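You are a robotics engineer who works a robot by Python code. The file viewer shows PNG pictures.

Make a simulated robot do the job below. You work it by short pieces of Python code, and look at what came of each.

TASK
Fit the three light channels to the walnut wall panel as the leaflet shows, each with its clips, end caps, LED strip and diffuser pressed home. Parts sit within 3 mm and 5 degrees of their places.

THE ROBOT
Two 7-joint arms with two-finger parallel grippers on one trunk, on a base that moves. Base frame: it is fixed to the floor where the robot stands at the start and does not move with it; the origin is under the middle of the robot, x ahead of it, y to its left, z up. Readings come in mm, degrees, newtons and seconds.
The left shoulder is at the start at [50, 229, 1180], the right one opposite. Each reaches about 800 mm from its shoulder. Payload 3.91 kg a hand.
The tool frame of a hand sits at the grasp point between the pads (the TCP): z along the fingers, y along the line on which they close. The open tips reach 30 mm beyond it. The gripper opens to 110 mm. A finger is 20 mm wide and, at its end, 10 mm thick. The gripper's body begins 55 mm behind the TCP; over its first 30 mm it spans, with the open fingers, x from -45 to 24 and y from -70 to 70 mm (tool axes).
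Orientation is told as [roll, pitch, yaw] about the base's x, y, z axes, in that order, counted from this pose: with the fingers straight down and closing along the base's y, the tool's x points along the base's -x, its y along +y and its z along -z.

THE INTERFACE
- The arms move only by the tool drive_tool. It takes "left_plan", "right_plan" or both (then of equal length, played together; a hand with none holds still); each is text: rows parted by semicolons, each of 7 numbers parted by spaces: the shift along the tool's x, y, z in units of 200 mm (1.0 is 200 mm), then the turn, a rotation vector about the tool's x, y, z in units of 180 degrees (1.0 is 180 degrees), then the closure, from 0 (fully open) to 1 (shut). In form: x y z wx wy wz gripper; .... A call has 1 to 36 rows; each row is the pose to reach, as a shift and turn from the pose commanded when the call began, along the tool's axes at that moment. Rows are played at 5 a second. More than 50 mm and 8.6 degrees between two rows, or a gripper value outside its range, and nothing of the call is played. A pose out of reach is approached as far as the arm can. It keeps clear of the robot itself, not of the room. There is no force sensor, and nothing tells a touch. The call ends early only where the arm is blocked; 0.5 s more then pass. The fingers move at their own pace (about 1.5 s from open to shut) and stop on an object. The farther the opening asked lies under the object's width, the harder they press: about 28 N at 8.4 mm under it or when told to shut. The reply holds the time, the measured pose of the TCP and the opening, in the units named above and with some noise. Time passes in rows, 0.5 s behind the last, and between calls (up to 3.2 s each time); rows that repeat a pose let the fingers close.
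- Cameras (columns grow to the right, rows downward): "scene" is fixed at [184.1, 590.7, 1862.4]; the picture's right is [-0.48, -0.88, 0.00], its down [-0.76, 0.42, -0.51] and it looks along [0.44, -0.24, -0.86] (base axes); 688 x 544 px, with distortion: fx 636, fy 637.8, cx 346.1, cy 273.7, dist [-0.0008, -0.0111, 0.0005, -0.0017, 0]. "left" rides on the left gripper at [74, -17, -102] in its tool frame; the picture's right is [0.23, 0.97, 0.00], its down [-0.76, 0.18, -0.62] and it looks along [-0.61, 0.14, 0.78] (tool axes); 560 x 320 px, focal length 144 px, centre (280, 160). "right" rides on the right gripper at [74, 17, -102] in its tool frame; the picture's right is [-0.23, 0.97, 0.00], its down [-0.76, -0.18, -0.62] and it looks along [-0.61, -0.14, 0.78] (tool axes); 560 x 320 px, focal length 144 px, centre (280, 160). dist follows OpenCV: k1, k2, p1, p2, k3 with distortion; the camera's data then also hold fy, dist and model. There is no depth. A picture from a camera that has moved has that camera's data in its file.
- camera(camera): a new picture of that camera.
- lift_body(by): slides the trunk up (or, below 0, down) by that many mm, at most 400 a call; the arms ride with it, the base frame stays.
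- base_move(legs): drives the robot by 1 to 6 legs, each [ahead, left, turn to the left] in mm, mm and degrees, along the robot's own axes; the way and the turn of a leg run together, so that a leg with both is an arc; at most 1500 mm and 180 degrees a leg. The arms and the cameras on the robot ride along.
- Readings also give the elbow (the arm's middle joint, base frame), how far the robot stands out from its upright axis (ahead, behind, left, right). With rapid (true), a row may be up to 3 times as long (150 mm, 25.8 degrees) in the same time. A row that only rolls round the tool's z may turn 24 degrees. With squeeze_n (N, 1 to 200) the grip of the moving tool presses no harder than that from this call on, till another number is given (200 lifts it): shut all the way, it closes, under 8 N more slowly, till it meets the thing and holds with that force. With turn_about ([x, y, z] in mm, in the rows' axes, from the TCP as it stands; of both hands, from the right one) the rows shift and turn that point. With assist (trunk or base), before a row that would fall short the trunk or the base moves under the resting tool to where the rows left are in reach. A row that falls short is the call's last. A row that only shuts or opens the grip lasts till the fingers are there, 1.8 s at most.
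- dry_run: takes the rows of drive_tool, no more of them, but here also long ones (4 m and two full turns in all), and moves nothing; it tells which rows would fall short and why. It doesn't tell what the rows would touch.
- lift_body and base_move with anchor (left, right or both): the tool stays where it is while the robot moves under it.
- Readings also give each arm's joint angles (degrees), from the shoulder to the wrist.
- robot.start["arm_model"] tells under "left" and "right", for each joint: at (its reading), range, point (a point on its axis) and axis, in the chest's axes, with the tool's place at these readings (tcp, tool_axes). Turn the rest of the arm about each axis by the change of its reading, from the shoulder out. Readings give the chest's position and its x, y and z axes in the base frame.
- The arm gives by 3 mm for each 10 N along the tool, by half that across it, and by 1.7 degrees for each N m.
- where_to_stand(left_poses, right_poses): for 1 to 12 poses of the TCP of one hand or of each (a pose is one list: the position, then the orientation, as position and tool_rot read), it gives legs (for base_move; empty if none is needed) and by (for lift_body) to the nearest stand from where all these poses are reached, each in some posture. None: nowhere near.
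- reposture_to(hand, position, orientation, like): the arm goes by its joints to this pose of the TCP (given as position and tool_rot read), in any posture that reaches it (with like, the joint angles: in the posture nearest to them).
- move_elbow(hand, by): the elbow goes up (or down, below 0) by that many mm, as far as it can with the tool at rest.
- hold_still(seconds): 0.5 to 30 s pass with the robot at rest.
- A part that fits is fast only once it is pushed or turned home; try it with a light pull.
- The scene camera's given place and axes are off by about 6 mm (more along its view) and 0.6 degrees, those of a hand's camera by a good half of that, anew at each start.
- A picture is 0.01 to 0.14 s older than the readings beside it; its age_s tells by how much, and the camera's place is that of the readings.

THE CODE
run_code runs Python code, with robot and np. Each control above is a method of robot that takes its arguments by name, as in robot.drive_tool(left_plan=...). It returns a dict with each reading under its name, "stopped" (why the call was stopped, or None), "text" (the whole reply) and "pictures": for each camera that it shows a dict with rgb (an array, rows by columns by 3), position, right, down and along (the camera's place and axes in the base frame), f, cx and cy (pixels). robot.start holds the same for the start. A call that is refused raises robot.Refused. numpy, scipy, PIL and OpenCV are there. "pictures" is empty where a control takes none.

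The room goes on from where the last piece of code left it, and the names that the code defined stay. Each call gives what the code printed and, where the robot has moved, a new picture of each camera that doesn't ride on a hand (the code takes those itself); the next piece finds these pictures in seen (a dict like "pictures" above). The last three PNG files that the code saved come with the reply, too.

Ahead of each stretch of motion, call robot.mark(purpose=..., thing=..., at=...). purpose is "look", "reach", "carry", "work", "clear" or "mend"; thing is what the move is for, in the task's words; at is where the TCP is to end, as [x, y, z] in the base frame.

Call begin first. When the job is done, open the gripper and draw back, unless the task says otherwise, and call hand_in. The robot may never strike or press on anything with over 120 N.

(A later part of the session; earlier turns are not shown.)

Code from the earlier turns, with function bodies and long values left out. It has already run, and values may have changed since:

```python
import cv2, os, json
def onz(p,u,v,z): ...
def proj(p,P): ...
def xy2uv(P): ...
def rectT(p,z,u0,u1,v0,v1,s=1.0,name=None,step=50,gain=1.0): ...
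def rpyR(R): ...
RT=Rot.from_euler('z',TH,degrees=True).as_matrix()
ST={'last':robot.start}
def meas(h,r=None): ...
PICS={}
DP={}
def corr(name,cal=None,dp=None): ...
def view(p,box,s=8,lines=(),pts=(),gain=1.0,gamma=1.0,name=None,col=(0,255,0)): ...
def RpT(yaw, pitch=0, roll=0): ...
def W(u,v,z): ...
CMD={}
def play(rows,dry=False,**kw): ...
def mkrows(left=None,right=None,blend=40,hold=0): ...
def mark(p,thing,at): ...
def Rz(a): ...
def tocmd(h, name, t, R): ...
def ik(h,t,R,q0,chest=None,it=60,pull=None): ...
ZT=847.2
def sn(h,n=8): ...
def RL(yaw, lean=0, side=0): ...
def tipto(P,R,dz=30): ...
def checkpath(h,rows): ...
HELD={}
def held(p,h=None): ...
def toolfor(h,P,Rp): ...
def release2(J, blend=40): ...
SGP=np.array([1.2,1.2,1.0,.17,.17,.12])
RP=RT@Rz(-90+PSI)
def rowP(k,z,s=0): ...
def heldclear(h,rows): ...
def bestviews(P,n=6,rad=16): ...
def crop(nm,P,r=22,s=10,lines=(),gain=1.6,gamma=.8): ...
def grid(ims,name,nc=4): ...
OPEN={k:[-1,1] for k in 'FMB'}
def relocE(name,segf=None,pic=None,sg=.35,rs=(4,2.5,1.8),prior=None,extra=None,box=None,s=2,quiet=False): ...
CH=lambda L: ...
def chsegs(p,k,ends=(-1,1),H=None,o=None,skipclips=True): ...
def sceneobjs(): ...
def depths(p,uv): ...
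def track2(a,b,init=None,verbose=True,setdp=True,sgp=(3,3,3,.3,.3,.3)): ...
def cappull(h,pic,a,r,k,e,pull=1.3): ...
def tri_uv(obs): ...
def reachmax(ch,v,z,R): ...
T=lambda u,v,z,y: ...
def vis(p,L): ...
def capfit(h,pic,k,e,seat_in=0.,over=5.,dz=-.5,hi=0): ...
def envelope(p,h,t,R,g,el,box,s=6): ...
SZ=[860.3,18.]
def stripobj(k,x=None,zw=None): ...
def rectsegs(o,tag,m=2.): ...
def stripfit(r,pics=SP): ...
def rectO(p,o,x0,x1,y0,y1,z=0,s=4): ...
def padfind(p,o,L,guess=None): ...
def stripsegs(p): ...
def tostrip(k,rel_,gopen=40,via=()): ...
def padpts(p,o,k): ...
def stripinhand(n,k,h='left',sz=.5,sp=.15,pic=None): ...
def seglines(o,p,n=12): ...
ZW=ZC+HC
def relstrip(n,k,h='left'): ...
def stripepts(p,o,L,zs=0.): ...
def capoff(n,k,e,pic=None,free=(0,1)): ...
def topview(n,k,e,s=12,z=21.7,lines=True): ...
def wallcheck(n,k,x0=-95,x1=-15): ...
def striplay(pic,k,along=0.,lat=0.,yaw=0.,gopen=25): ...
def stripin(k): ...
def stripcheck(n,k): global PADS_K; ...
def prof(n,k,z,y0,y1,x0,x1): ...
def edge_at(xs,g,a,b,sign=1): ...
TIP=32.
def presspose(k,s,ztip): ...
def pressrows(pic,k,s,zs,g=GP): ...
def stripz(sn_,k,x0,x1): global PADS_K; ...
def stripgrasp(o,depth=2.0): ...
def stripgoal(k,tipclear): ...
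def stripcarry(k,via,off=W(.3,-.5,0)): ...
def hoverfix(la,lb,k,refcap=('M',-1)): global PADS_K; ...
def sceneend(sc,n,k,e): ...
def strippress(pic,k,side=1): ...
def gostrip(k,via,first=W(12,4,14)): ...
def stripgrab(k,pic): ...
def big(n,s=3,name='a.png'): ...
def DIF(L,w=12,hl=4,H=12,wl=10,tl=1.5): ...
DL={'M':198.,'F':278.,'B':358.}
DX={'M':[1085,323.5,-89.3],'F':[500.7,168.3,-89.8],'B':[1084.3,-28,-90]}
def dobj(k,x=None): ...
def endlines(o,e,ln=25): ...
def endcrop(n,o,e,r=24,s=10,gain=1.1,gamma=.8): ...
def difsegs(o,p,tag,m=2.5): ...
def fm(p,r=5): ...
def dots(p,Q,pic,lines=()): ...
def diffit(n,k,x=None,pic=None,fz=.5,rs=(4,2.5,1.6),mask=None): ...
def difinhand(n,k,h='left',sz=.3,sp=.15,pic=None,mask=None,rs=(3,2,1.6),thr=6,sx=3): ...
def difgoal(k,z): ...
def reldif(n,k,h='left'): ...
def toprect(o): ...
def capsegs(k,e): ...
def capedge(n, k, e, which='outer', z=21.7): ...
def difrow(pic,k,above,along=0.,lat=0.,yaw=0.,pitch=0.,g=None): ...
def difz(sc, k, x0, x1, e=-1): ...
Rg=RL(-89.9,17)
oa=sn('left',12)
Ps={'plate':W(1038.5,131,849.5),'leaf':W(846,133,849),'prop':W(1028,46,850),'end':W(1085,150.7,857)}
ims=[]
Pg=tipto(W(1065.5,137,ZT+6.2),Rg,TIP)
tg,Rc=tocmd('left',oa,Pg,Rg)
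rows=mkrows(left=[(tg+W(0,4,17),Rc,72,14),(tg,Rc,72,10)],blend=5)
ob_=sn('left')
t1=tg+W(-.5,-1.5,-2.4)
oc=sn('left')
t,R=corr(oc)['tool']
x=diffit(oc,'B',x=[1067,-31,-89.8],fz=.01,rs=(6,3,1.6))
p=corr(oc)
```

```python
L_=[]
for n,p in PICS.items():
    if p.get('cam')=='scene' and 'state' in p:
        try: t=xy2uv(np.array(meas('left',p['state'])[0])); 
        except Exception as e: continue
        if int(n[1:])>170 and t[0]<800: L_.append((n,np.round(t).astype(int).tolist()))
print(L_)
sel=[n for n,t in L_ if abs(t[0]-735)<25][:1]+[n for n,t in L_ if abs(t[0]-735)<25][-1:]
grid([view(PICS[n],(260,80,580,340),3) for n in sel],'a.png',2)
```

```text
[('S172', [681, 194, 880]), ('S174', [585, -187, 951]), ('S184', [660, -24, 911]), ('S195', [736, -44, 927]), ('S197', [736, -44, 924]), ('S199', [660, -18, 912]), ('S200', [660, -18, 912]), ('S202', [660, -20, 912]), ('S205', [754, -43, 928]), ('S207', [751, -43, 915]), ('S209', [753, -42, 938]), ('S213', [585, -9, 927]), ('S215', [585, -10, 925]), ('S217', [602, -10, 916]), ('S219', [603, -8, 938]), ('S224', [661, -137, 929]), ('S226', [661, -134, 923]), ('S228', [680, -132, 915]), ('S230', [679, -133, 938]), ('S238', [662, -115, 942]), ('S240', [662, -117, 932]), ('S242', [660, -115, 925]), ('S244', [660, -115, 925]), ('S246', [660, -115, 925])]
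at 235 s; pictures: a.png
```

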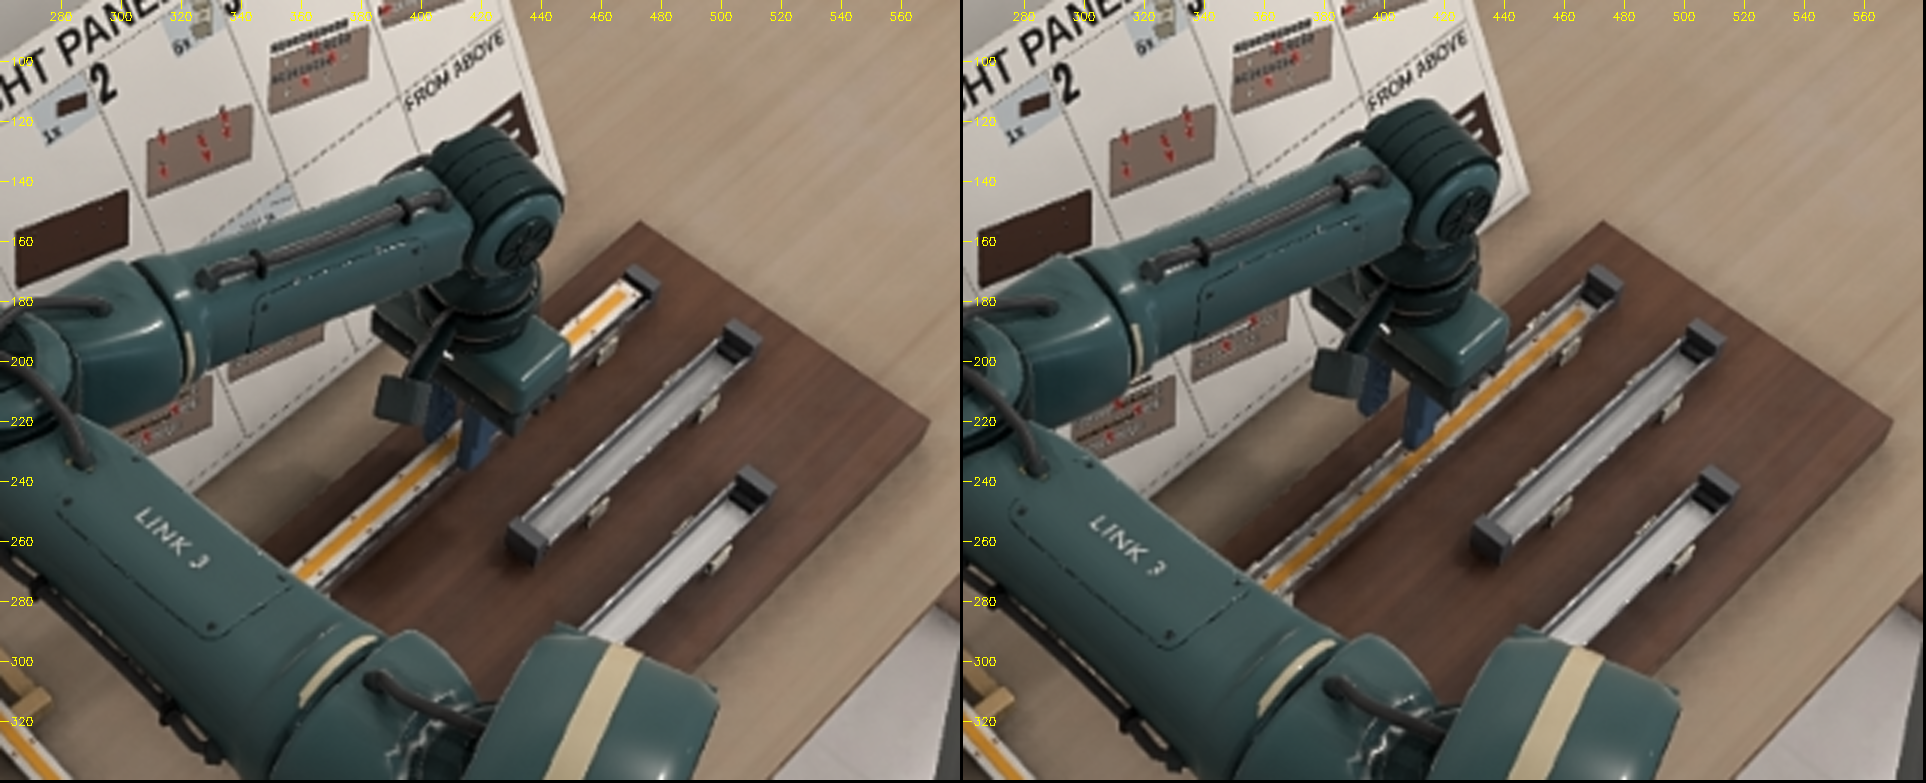

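```python
o=dobj('B',[1069,-31,-88.6]); t,R=corr(oc)['tool']; HELD['left']=(R.T@(o[0]-t),R.T@o[1],o[2])
t0_,R0_=CMD['left']; Re=RL(-86,17); te=tipto(W(1043,368,ZT+6.2),Re,TIP); te[2]=t0_[2]+.5; print(xy2uv(t0_),xy2uv(te))
rows=mkrows(left=[(t0_+W(0,12,3.5),None,None,14),(t0_+W(-3,110,4),RL(-88.5,17),None,32),(te+W(2,-14,3.5),Re,None,32),(te,Re,None,12)],blend=40)
checkpath('left',rows['left']); heldclear('left',rows['left']); print(len(rows['left'])); r=play(rows,dry=True)
ti,Ri,bx=HELD['left']
for t,R,g in rows['left']:
    o=xy2uv(t+R@ti); d=xy2uv((R@Ri)[:,0]); s=(131-o[1])/d[1]; print(np.round(xy2uv(t)),'near edge at plate corner %.1f'%(o[0]+d[0]*s-12),'right end',np.round(o+179*d))
```

```text
[1065.67287675  144.3878918   884.06718855] [1042.34736579  377.33310406  884.56718855]
left path clearance {'leaf': 45, 'wall': 12, 'low': 6} ik err 0.0 q end [ 140.  110. -123.   28.   87.  -85.  -93.]
held part: leaflet 171, max u 1088
10
every row is in reach
[1066.  151.  886.] near edge at plate corner 1053.5 right end [1073. -204.  850.]
[1065.  175.  888.] near edge at plate corner 1053.6 right end [1074. -180.  852.]
[1064.  206.  888.] near edge at plate corner 1054.0 right end [1075. -149.  852.]
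[1063.  237.  888.] near edge at plate corner 1054.3 right end [1076. -119.  853.]
[1060.  267.  888.] near edge at plate corner 1053.8 right end [1076.  -88.  853.]
[1055.  297.  888.] near edge at plate corner 1052.8 right end [1076.  -58.  853.]
[1050.  328.  888.] near edge at plate corner 1052.0 right end [1075.  -27.  853.]
[1045.  358.  888.] near edge at plate corner 1051.8 right end [1075.    3.  853.]
[1043.  372.  886.] near edge at plate corner 1051.4 right end [1073.   18.  851.]
[1042.  377.  885.] near edge at plate corner 1051.1 right end [1072.   23.  850.]
at 235 s; pictures: scene
```

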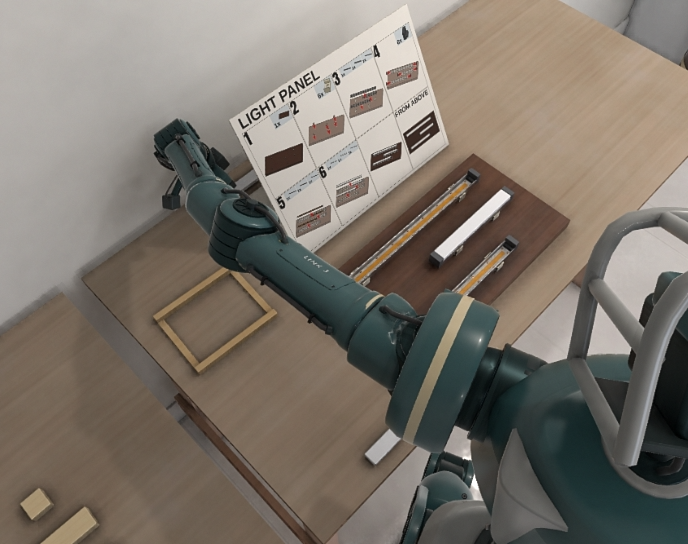

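```python
mark('carry','long diffuser',te); play(rows)
od=sn('left'); sh=sn('scene'); t,R=corr(od)['tool']; print('tip',xy2uv(t+R@[0,0,TIP]).round(1)); p=corr(od); view(p,(0,0,560,320),3,seglines(held(p),p),name='a.png',gain=1.2); rectT(corr(sh),859,950,1130,100,450,4,name='b.png');
```

```text
left at [1043.5  377.9  885.3] [  0.1 -17.  -86.4] meas-cmd [1.2 0.6 0.7] [ 0.  -0.1 -0.4] gap 23.0 q [85.1, 96.1, -144.9, 26.5, 165.0, -70.8, -103.7] t 237.7
{"left joints allow a turn about the tool's z of": [70.0, -270.0]}
bias left [ 0.81  0.06 -0.14] [ 0.01 -0.12 -0.35]
tip [1043.8  368.1  853.8]
at 238 s; pictures: scene, a.png, b.png
```

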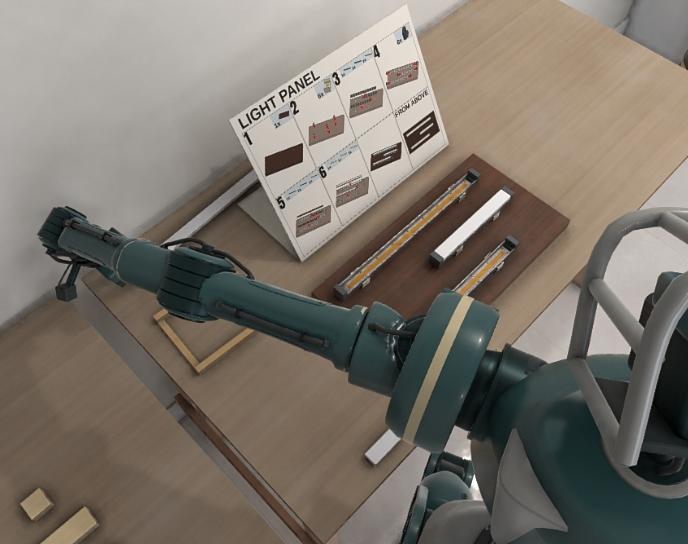

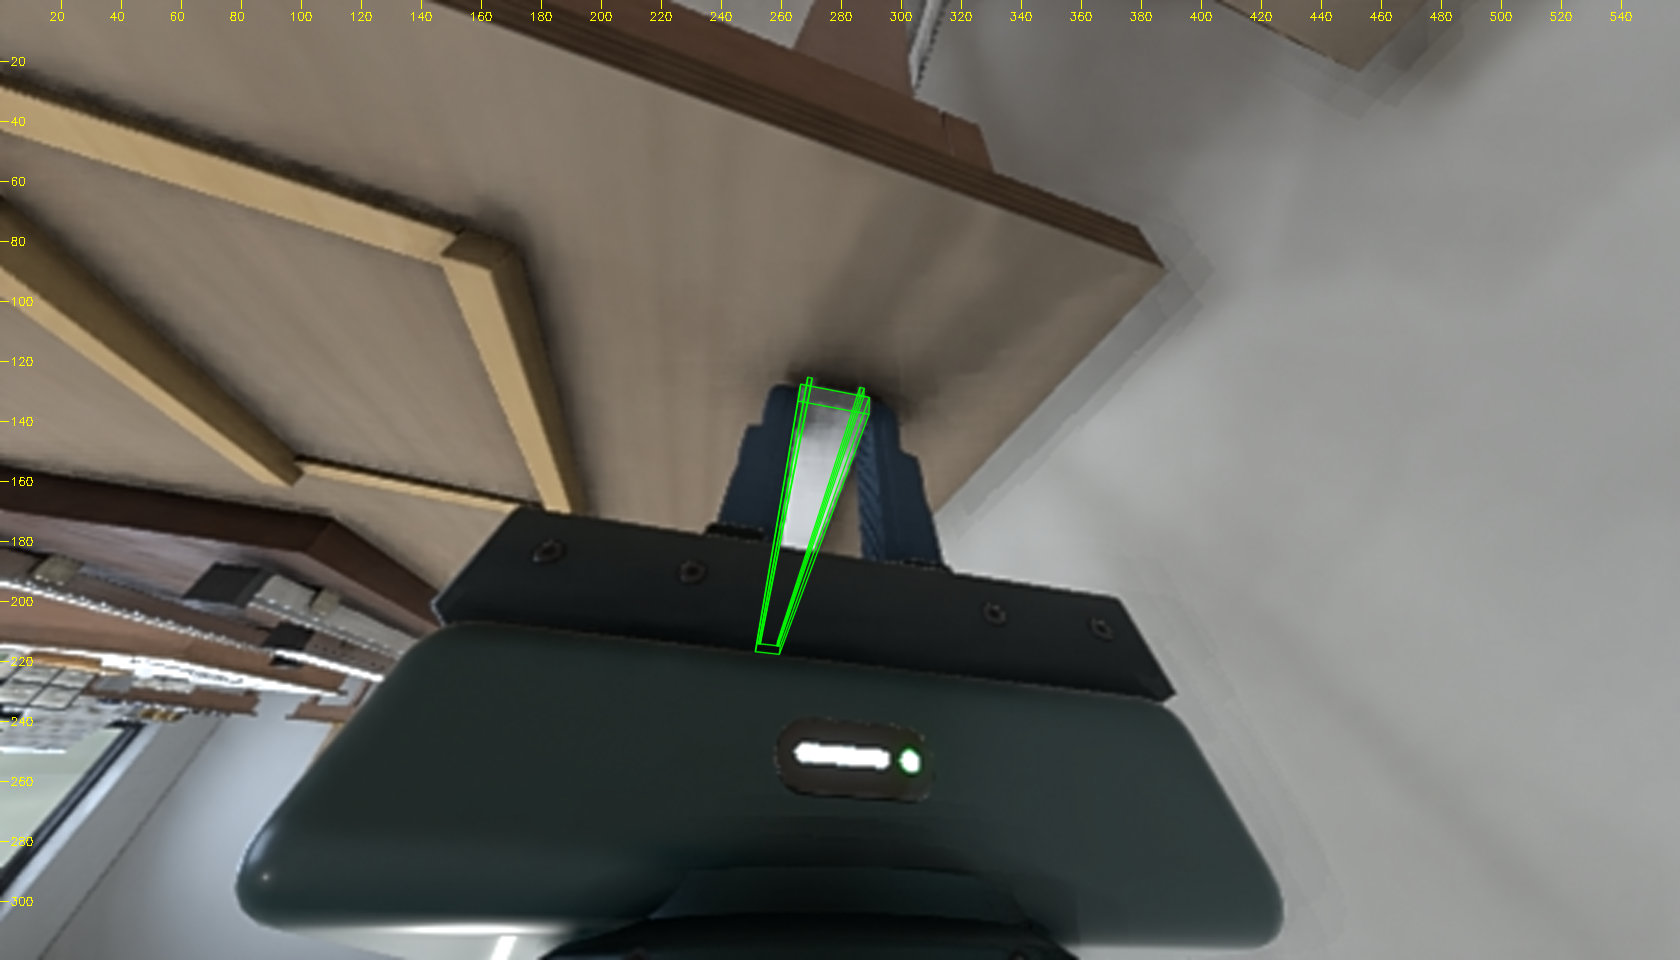

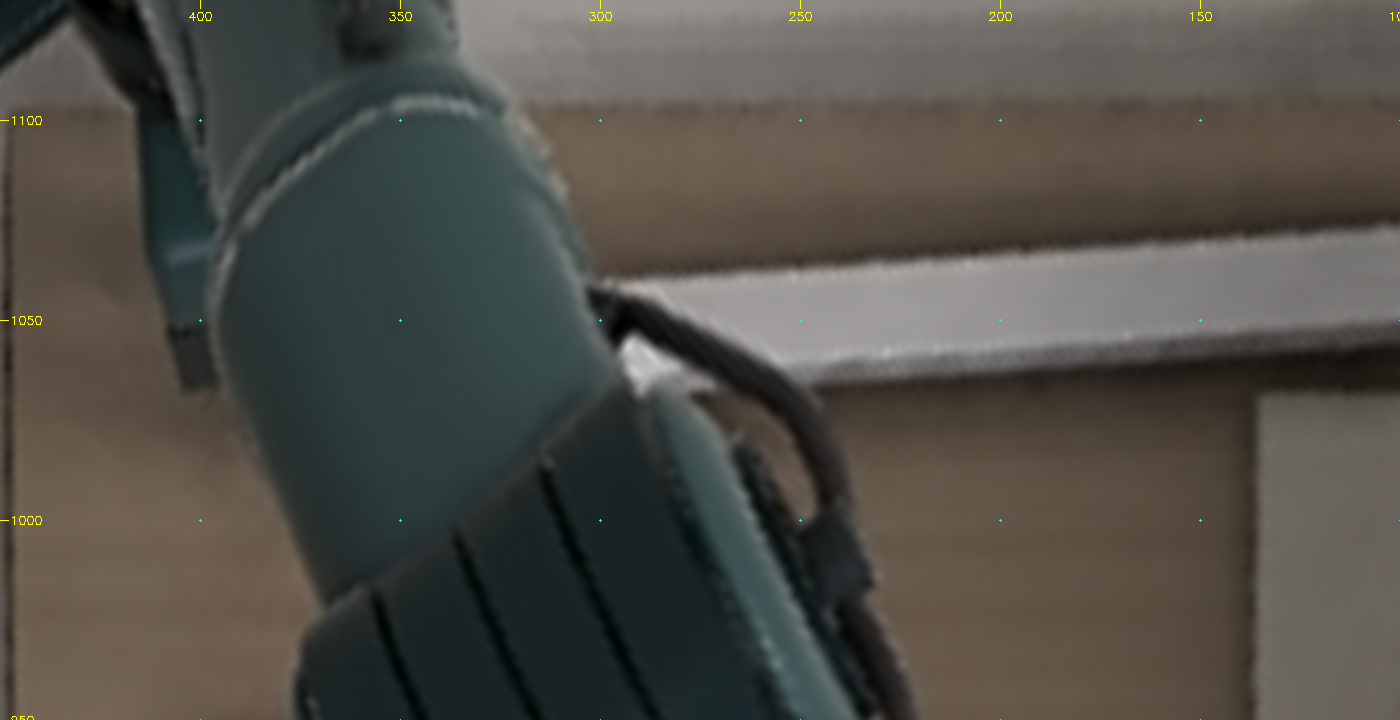

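```python
t0_,R0_=CMD['left']; Rv=RpT(-85.8); DX['B']=[1056.5,201.5,-85.8]
o=dobj('B'); P1=o[0]+o[1]@[-95,0,0]; P1[2]=ZT+12+12+TIP; print(xy2uv(P1))
rows=release2({'left':(t0_+[0,0,-1.2],R0_,42,[(t0_+W(1,-22,16),RL(-86,12),44,22),(P1,Rv,44,30)])},blend=25); checkpath('left',rows['left']); print(len(rows['left']))
for t,R,g in rows['left']: print(np.round(xy2uv(t+R@[0,0,TIP])),end=' ')
mark('reach','long diffuser',P1); play(rows); HELD['left']=None
oe=sn('left'); p=corr(oe); print(np.round(xy2uv(p['tool'][0]),2),np.round(rpyR(RT.T@p['tool'][1]),2)); x=diffit(oe,'B',fz=.01,rs=(6,3,1.6),pic='b.png'); big(oe)
```

```text
[1049.54237127  296.24487534  903.2       ]
left path clearance {'leaf': 122, 'wall': 25, 'low': 5} ik err 0.0 q end [ 141.  102. -139.   44.   83.  -84.  -68.]
7
[1043.  368.  853.] [1043.  368.  853.] [1043.  361.  858.] [1044.  348.  867.] [1046.  327.  870.] [1048.  306.  871.] [1050.  296.  871.] left at [1050.3  295.7  902.3] [  0.1  -0.2 -85.7] meas-cmd [ 0.8 -0.5 -0.9] [-0.2 -0.1  0.1] gap 43.6 q [67.2, 95.0, -97.0, 43.3, 114.0, -71.5, -70.5] t 239.8
{"left joints allow a turn about the tool's z of": [100.0, -240.0]}
bias left [ 0.76 -0.1  -1.28] [-0.16 -0.09  0.05]
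[1050.31  296.15  901.92] [  0.08  -0.17 -85.75]
L255 B [1054.92  202.56  -86.2    -0.  ] {'Be-1': (6, -0.0), 'Bw-1': (41, -0.2), 'Bw1': (39, -0.18)}
at 240 s; pictures: scene, b.png, a.png
```

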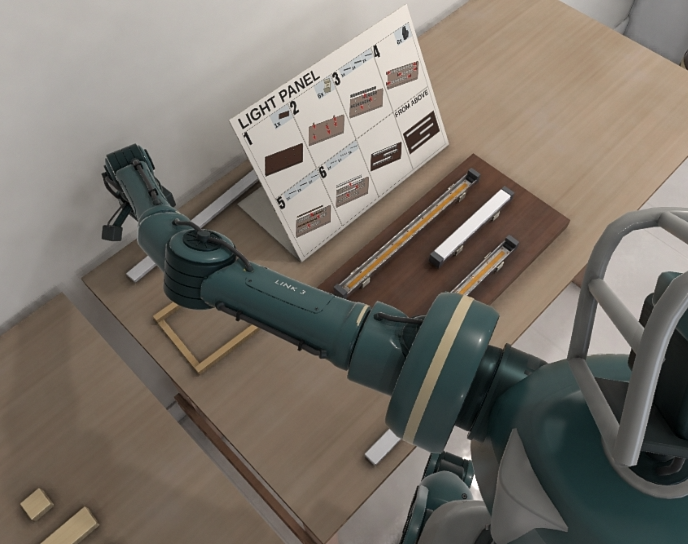

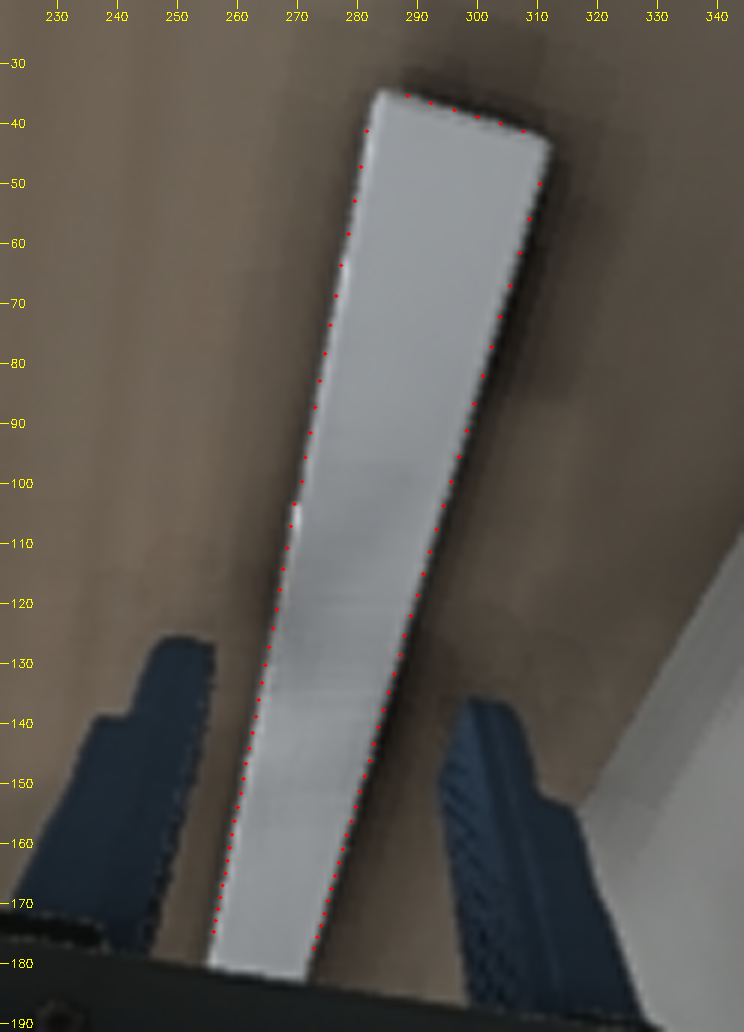

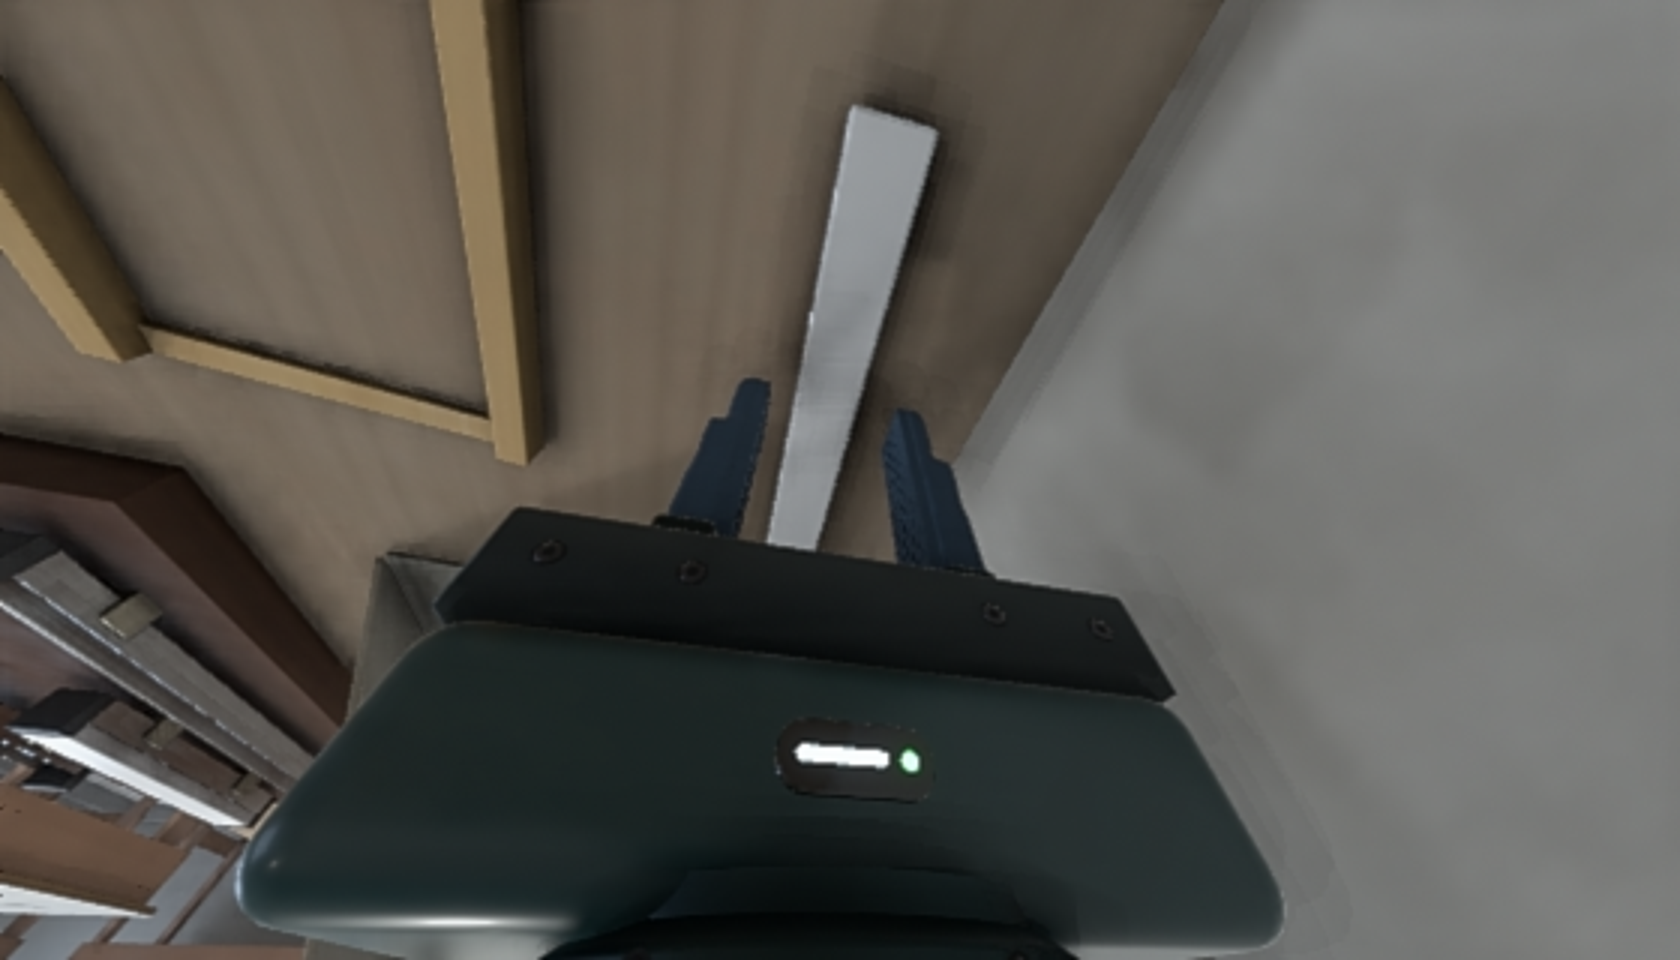

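```python
DX['B']=[1054.92,202.7,-86.2]; Pg=W(1054.92,202.7,ZT+5.6+TIP); Rg=RpT(-86.2); tg,Rc=tocmd('left',oe,Pg,Rg); print(xy2uv(tg))
rows=mkrows(left=[(tg+W(-.6,9,15),Rc,42,32),(tg,Rc,40,10)],blend=14); checkpath('left',rows['left']); print(len(rows['left']))
mark('reach','long diffuser',Pg); play(rows)
of=sn('left'); p=corr(of); print(np.round(xy2uv(p['tool'][0]),2),np.round(rpyR(RT.T@p['tool'][1]),2)); diffit(of,'B',fz=.01); big(of)
```

```text
[1054.15612391  202.79946564  886.08018128]
left path clearance {'leaf': 42, 'wall': 21, 'low': 9} ik err 0.0 q end [ 68.  84. -93.  40. 108. -73. -62.]
6
left at [1056.8  204.   886. ] [ -0.3   0.  -86.1] meas-cmd [ 2.6  1.2 -0.1] [-0.2  0.2  0.1] gap 40.3 q [67.0, 83.5, -91.7, 38.0, 108.2, -73.4, -63.3] t 241.6
{"left joints allow a turn about the tool's z of": [110.0, -230.0]}
bias left [ 1.95  0.14 -1.12] [-0.12  0.22  0.12]
[1056.1   202.94  884.96] [ -0.31   0.06 -86.13]
L256 B [1056.26  202.79  -86.1    -0.  ] {'Bw-1': (41, -0.2), 'Bw1': (40, -0.16)}
at 242 s; pictures: scene, a.png
```

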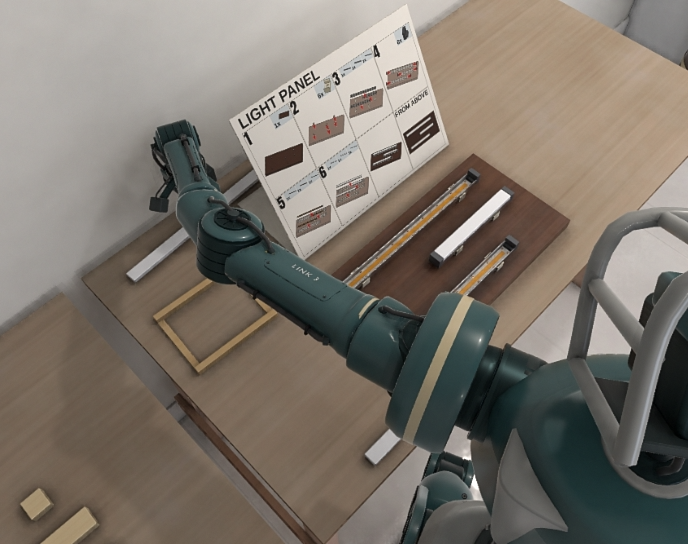

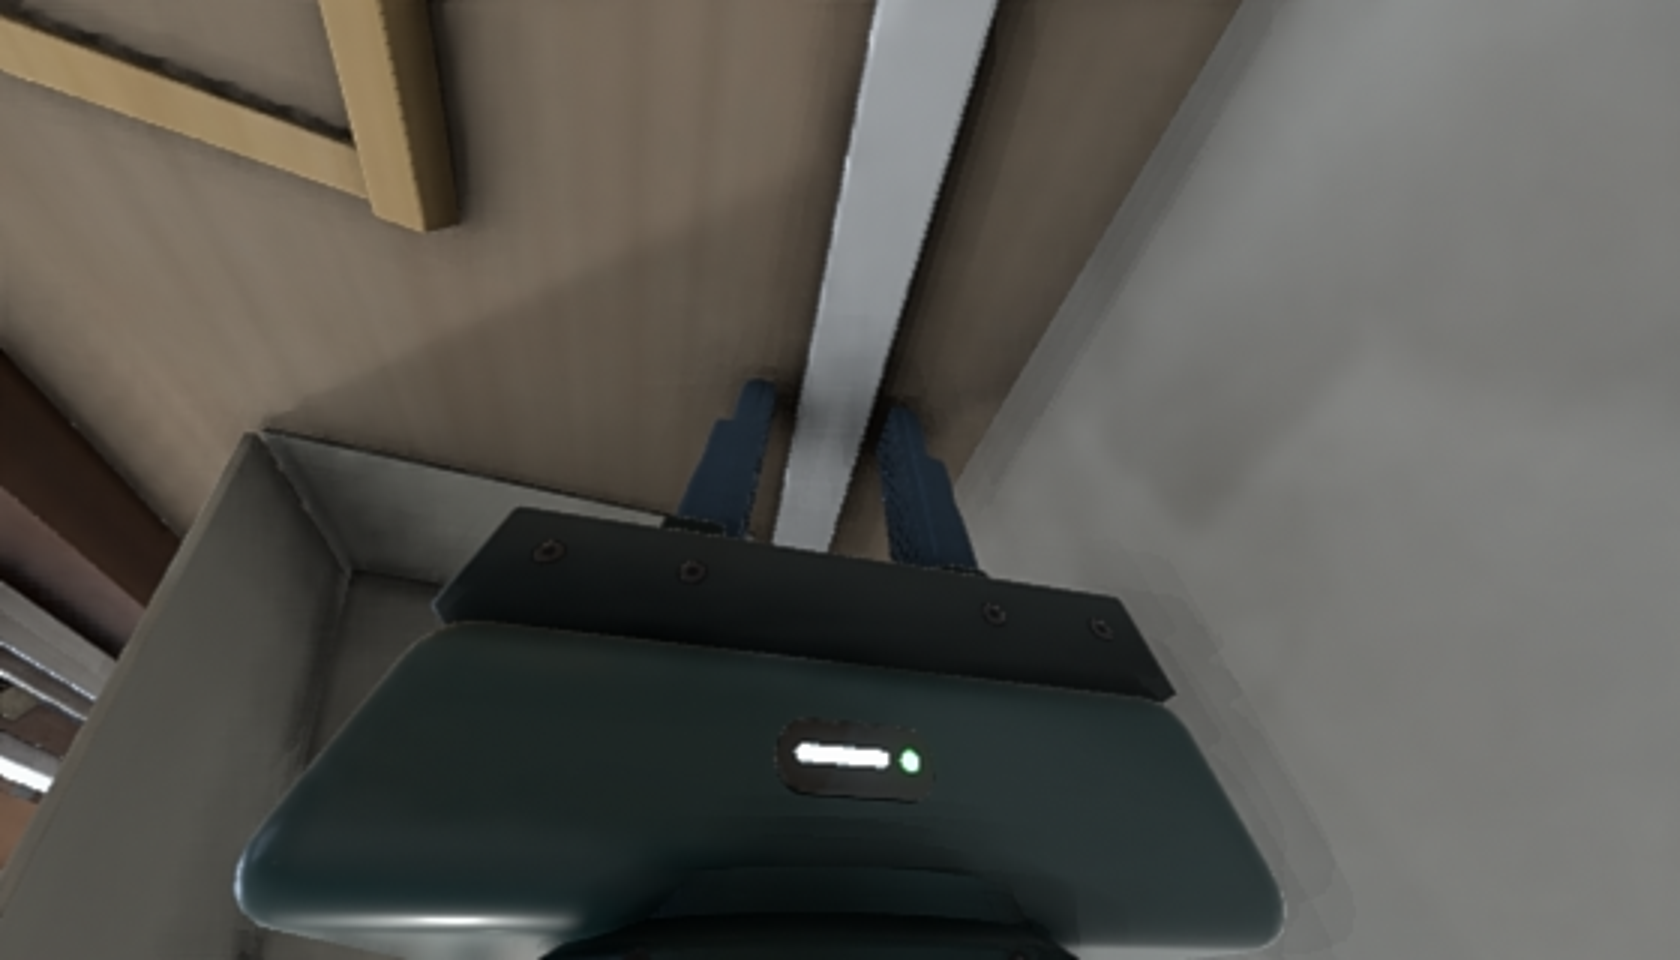

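```python
play({'left':[(tg,Rc,26),(tg,Rc,12)]})
og=sn('left',12); si=sn('scene'); DP[og]=np.zeros(6)
ims=[]
for n in (oe,of,og):
    ims.append(rectT(corr(n),ZT+15,900,970,210,280,8,gain=1.5,step=10))
for n in (oe,of,og):
    ims.append(rectT(corr(n),ZT+2.5,830,900,100,170,8,gain=1.5,step=10))
grid(ims,'a.png',3)
```

```text
left at [1056.7  204.1  886.1] [ -0.3   0.1 -86.1] meas-cmd [2.5 1.3 0. ] [-0.1  0.2  0.1] gap 22.8 q [67.0, 83.5, -91.7, 38.0, 108.2, -73.4, -63.3] t 242.6
{"left joints allow a turn about the tool's z of": [110.0, -230.0]}
bias left [ 1.87  0.31 -1.  ] [-0.07  0.23  0.12]
at 243 s; pictures: scene, a.png
```

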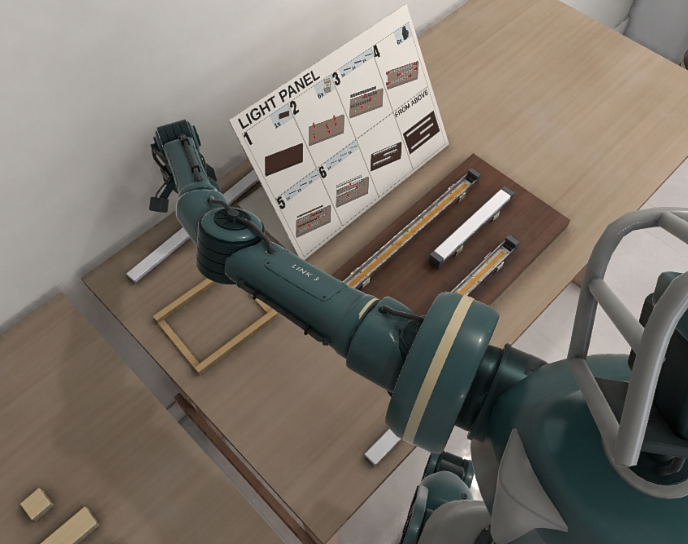

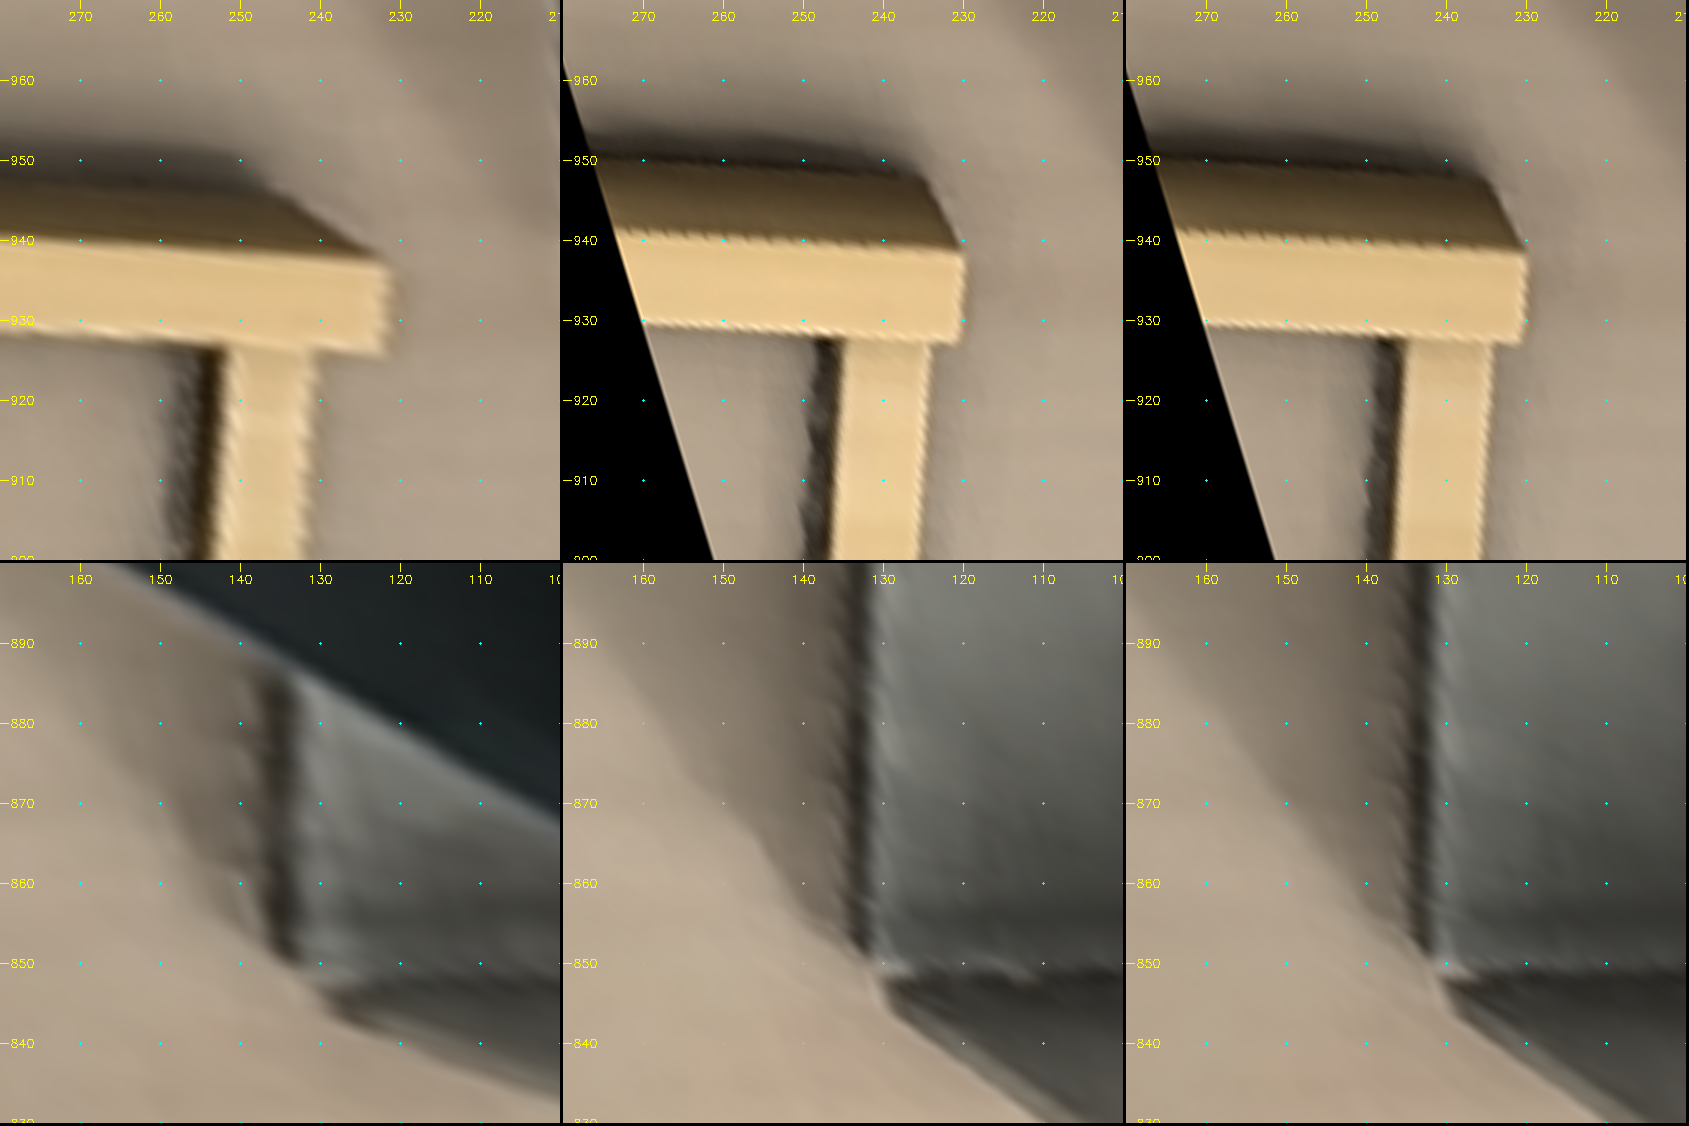

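```python
print(SZ)
ps=corr(si)
for px in((182,398),(320,540),(62,293),(255,544),(83,278),(320,544)):
    print(px,[np.round(xy2uv(onz(ps,*px,z))).astype(int).tolist() for z in(700,847,1000)])
print(bestviews(W(750,480,847),6)); print(bestviews(W(650,500,900),6))
view(ps,(40,260,360,544),4,name='a.png',gain=1.4)
n=bestviews(W(750,480,847),6)[0][1]; big(n,2,'b.png')
```

```text
[np.float64(861.8717405703727), np.float64(18.160782563232544)]
(182, 398) [[858, 445, 700], [792, 454, 847], [724, 464, 1000]]
(320, 540) [[489, 432, 700], [470, 443, 847], [449, 454, 1000]]
(62, 293) [[1220, 484, 700], [1108, 488, 847], [992, 493, 1000]]
(255, 544) [[562, 515, 700], [534, 515, 847], [504, 515, 1000]]
(83, 278) [[1220, 433, 700], [1108, 443, 847], [992, 454, 1000]]
(320, 544) [[484, 436, 700], [466, 446, 847], [446, 457, 1000]]
[(107, 'L193', [514, 25], [40, -170, 147]), (127, 'L191', [477, 31], [39, -171, 169]), (128, 'L145', [367, 89], [-66, -52, 139]), (129, 'L143', [367, 88], [-67, -53, 140]), (134, 'L210', [522, 44], [38, -221, 171]), (144, 'L13', [380, 114], [-112, -25, 141])]
[(200, 'L5', [456, 119], [-167, -197, 191]), (322, 'R1', [509, 120], [-243, -470, 303]), (434, 'L1', [304, 138], [-199, -120, 378])]
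at 243 s; pictures: a.png, b.png
```

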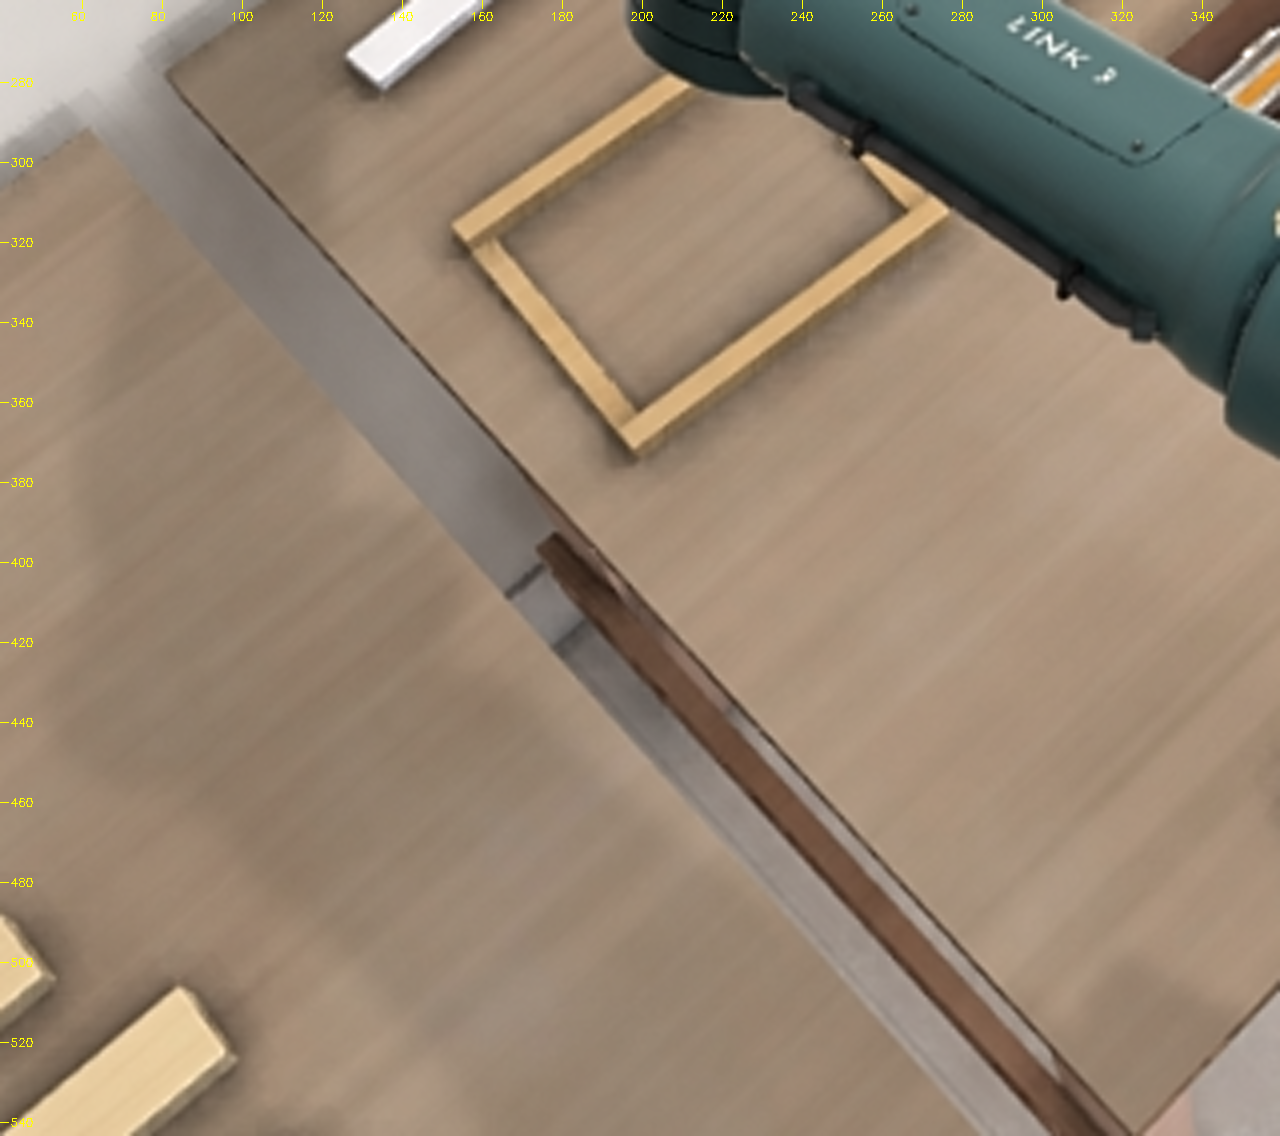

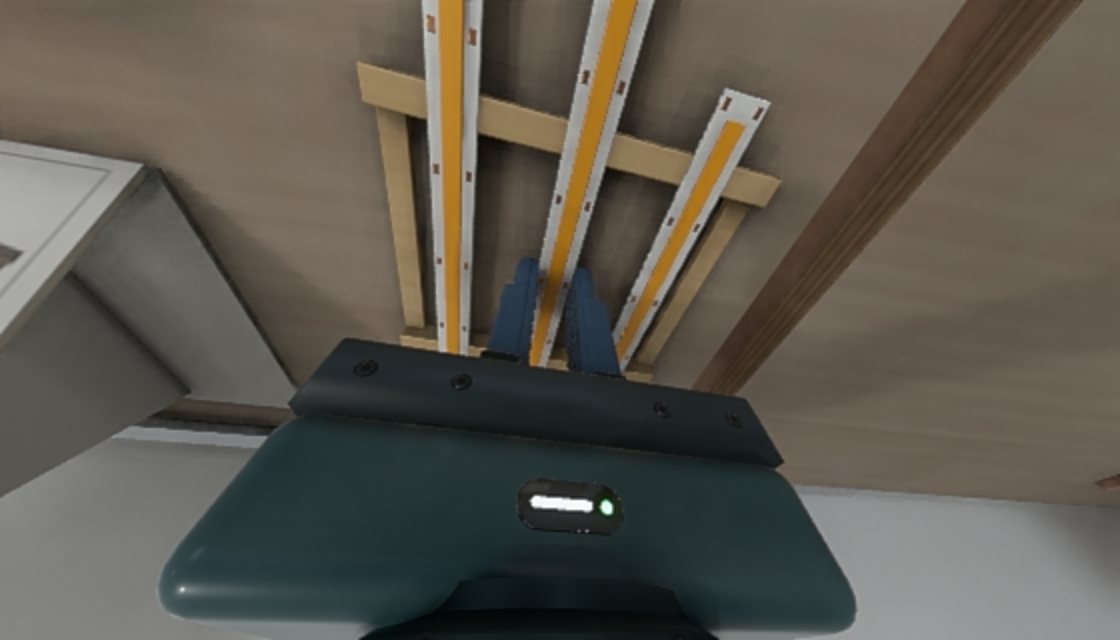

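```python
o=dobj('B',[1056.2,202.75,-86.1]); t,R=corr(og)['tool']; HELD['left']=(R.T@(o[0]-t),R.T@o[1],o[2]); HELD['left']=difinhand(og,'B',sx=.01); HB1=HELD['left']
tl,Rl=toolfor('left',*difgoal('B',904.)); print(xy2uv(tl),rpyR(RT.T@Rl))
t0_=CMD['left'][0]
rows=mkrows(left=[(t0_+W(0,6,16),None,None,12),(W(1046,310,918),None,None,34),(W(990,372,935),RpT(-88),None,40),(W(800,362,965),Rl),(W(748,190,972),Rl),(tl+W(0,14,22),Rl,None,42),(tl+W(0,-.5,0),Rl,None,12)],blend=50)
checkpath('left',rows['left']); heldclear('left',rows['left']); print(len(rows['left'])); r=play(rows,dry=True)
ti,Ri,bx=HELD['left']
for t,R,g in rows['left']:
    o=xy2uv(t+R@ti); d=xy2uv((R@Ri)[:,0]); print(np.round(xy2uv(t)),'right end',np.round(o+179*d))
```

```text
L257 in hand [-0.45 -0.07 37.9 ] rot [-0.32 -0.14 -0.02] chg [-0.   -0.42  0.02 -0.01 -0.02  0.    0.07] {'Bw-1': (29, 0.02), 'Bw1': (40, 0.0)} rms 0.09
[735.37578185 -42.76692304 941.89666061] [ -0.31818304   0.13876263 -89.42001898]
left path clearance {'leaf': 43, 'wall': 21, 'low': 15} ik err 0.0 q end [ 56.  73. -58. 108.  81. -92.  13.]
held part: leaflet 55, max u 1078
23
every row is in reach
[1054.  205.  892.] right end [1066.   26.  854.]
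[1054.  215.  903.] right end [1065.   36.  865.]
[1051.  248.  908.] right end [1063.   69.  870.]
[1048.  281.  913.] right end [1060.  102.  875.]
[1038.  313.  920.] right end [1049.  134.  882.]
[1015.  344.  927.] right end [1024.  165.  890.]
[984. 366. 935.] right end [990. 186. 898.]
[941. 369. 943.] right end [946. 190. 905.]
[897. 367. 950.] right end [901. 188. 912.]
[853. 365. 957.] right end [856. 185. 919.]
[812. 353. 963.] right end [814. 174. 925.]
[787. 318. 967.] right end [788. 138. 929.]
[774. 275. 969.] right end [775.  96. 931.]
[761. 233. 970.] right end [763.  54. 932.]
[751. 190. 971.] right end [753.  11. 933.]
[746. 149. 970.] right end [747. -30. 933.]
[743. 108. 969.] right end [745. -72. 931.]
[741.  67. 967.] right end [ 742. -113.  930.]
[738.  25. 966.] right end [ 740. -154.  928.]
[736. -16. 964.] right end [ 738. -195.  926.]
[735. -34. 956.] right end [ 737. -213.  918.]
[735. -40. 946.] right end [ 737. -220.  908.]
[735. -43. 942.] right end [ 737. -223.  904.]
at 243 s; pictures: scene
```

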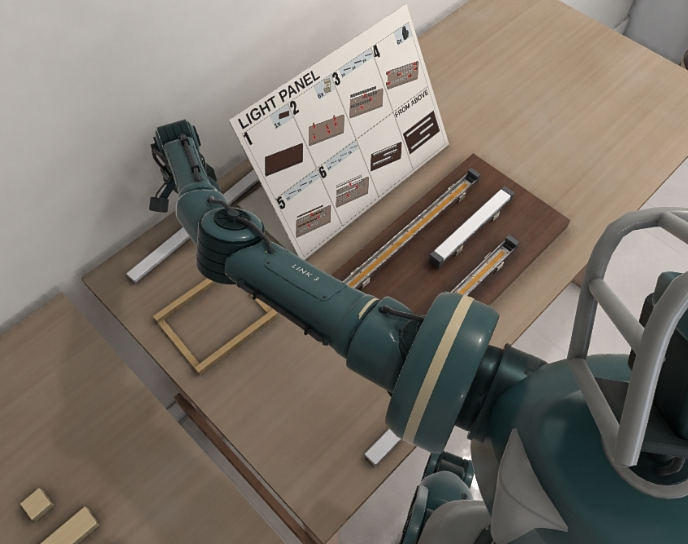

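```python
q=np.array(ST['last']['left_joint angles']); zs=[]
for t,R,g in rows['left']:
    q,e,P=ik('left',t,R,q,it=25); zs.append(round(P[3][2]))
print(zs); assert min(zs)>1030
mark('carry','long diffuser',tl); play(rows)
pa=sn('left',12); sj=sn('scene',12); print(ST['last']['left_elbow'] if 'left_elbow' in ST['last'] else '')
def segs2(p):
    S=[]
    for k in 'FMB':
        if k in DONE_D: S+=difsegs((rowP(k,ZW-4),RP,DIF(DL[k])),p,k+'d')[0::4]
        else: S+=chsegs(p,k,OPEN[k])
    return S
DONE_D=['M']
relocE(pa,pic='a.png',box=(60,0,460,200),s=4,prior=SGP*np.array([2,2,1,1,1,2]),segf=segs2);
```

```text
[1161, 1166, 1174, 1181, 1192, 1208, 1226, 1245, 1265, 1293, 1324, 1331, 1310, 1291, 1279, 1260, 1235, 1205, 1172, 1144, 1135, 1130, 1127]
left at [733.9 -42.1 941.1] [ -0.4   0.  -89.4] meas-cmd [-1.5  1.2 -0.8] [-0.1  0.1  0. ] gap 22.8 q [56.8, 73.6, -60.2, 108.0, 81.3, -90.5, 13.6] t 247.6
{"left joints allow a turn about the tool's z of": [180.0, -160.0]}
bias left [-1.05  0.3  -0.67] [-0.12  0.13  0.01]
[683.0, 458.8, 1129.7]
L259 tool [737.34 -43.12 946.16] [ -0.3    0.02 -89.13] dp [ 3.02 -0.14  4.93  0.01 -0.14  0.28 -0.06] {'Fw-1': (26, 0.51), 'Fw1': (26, 0.6), 'Mdw-1': (17, -0.72), 'Mdw1': (18, -0.88)}
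at 248 s; pictures: scene, a.png
```

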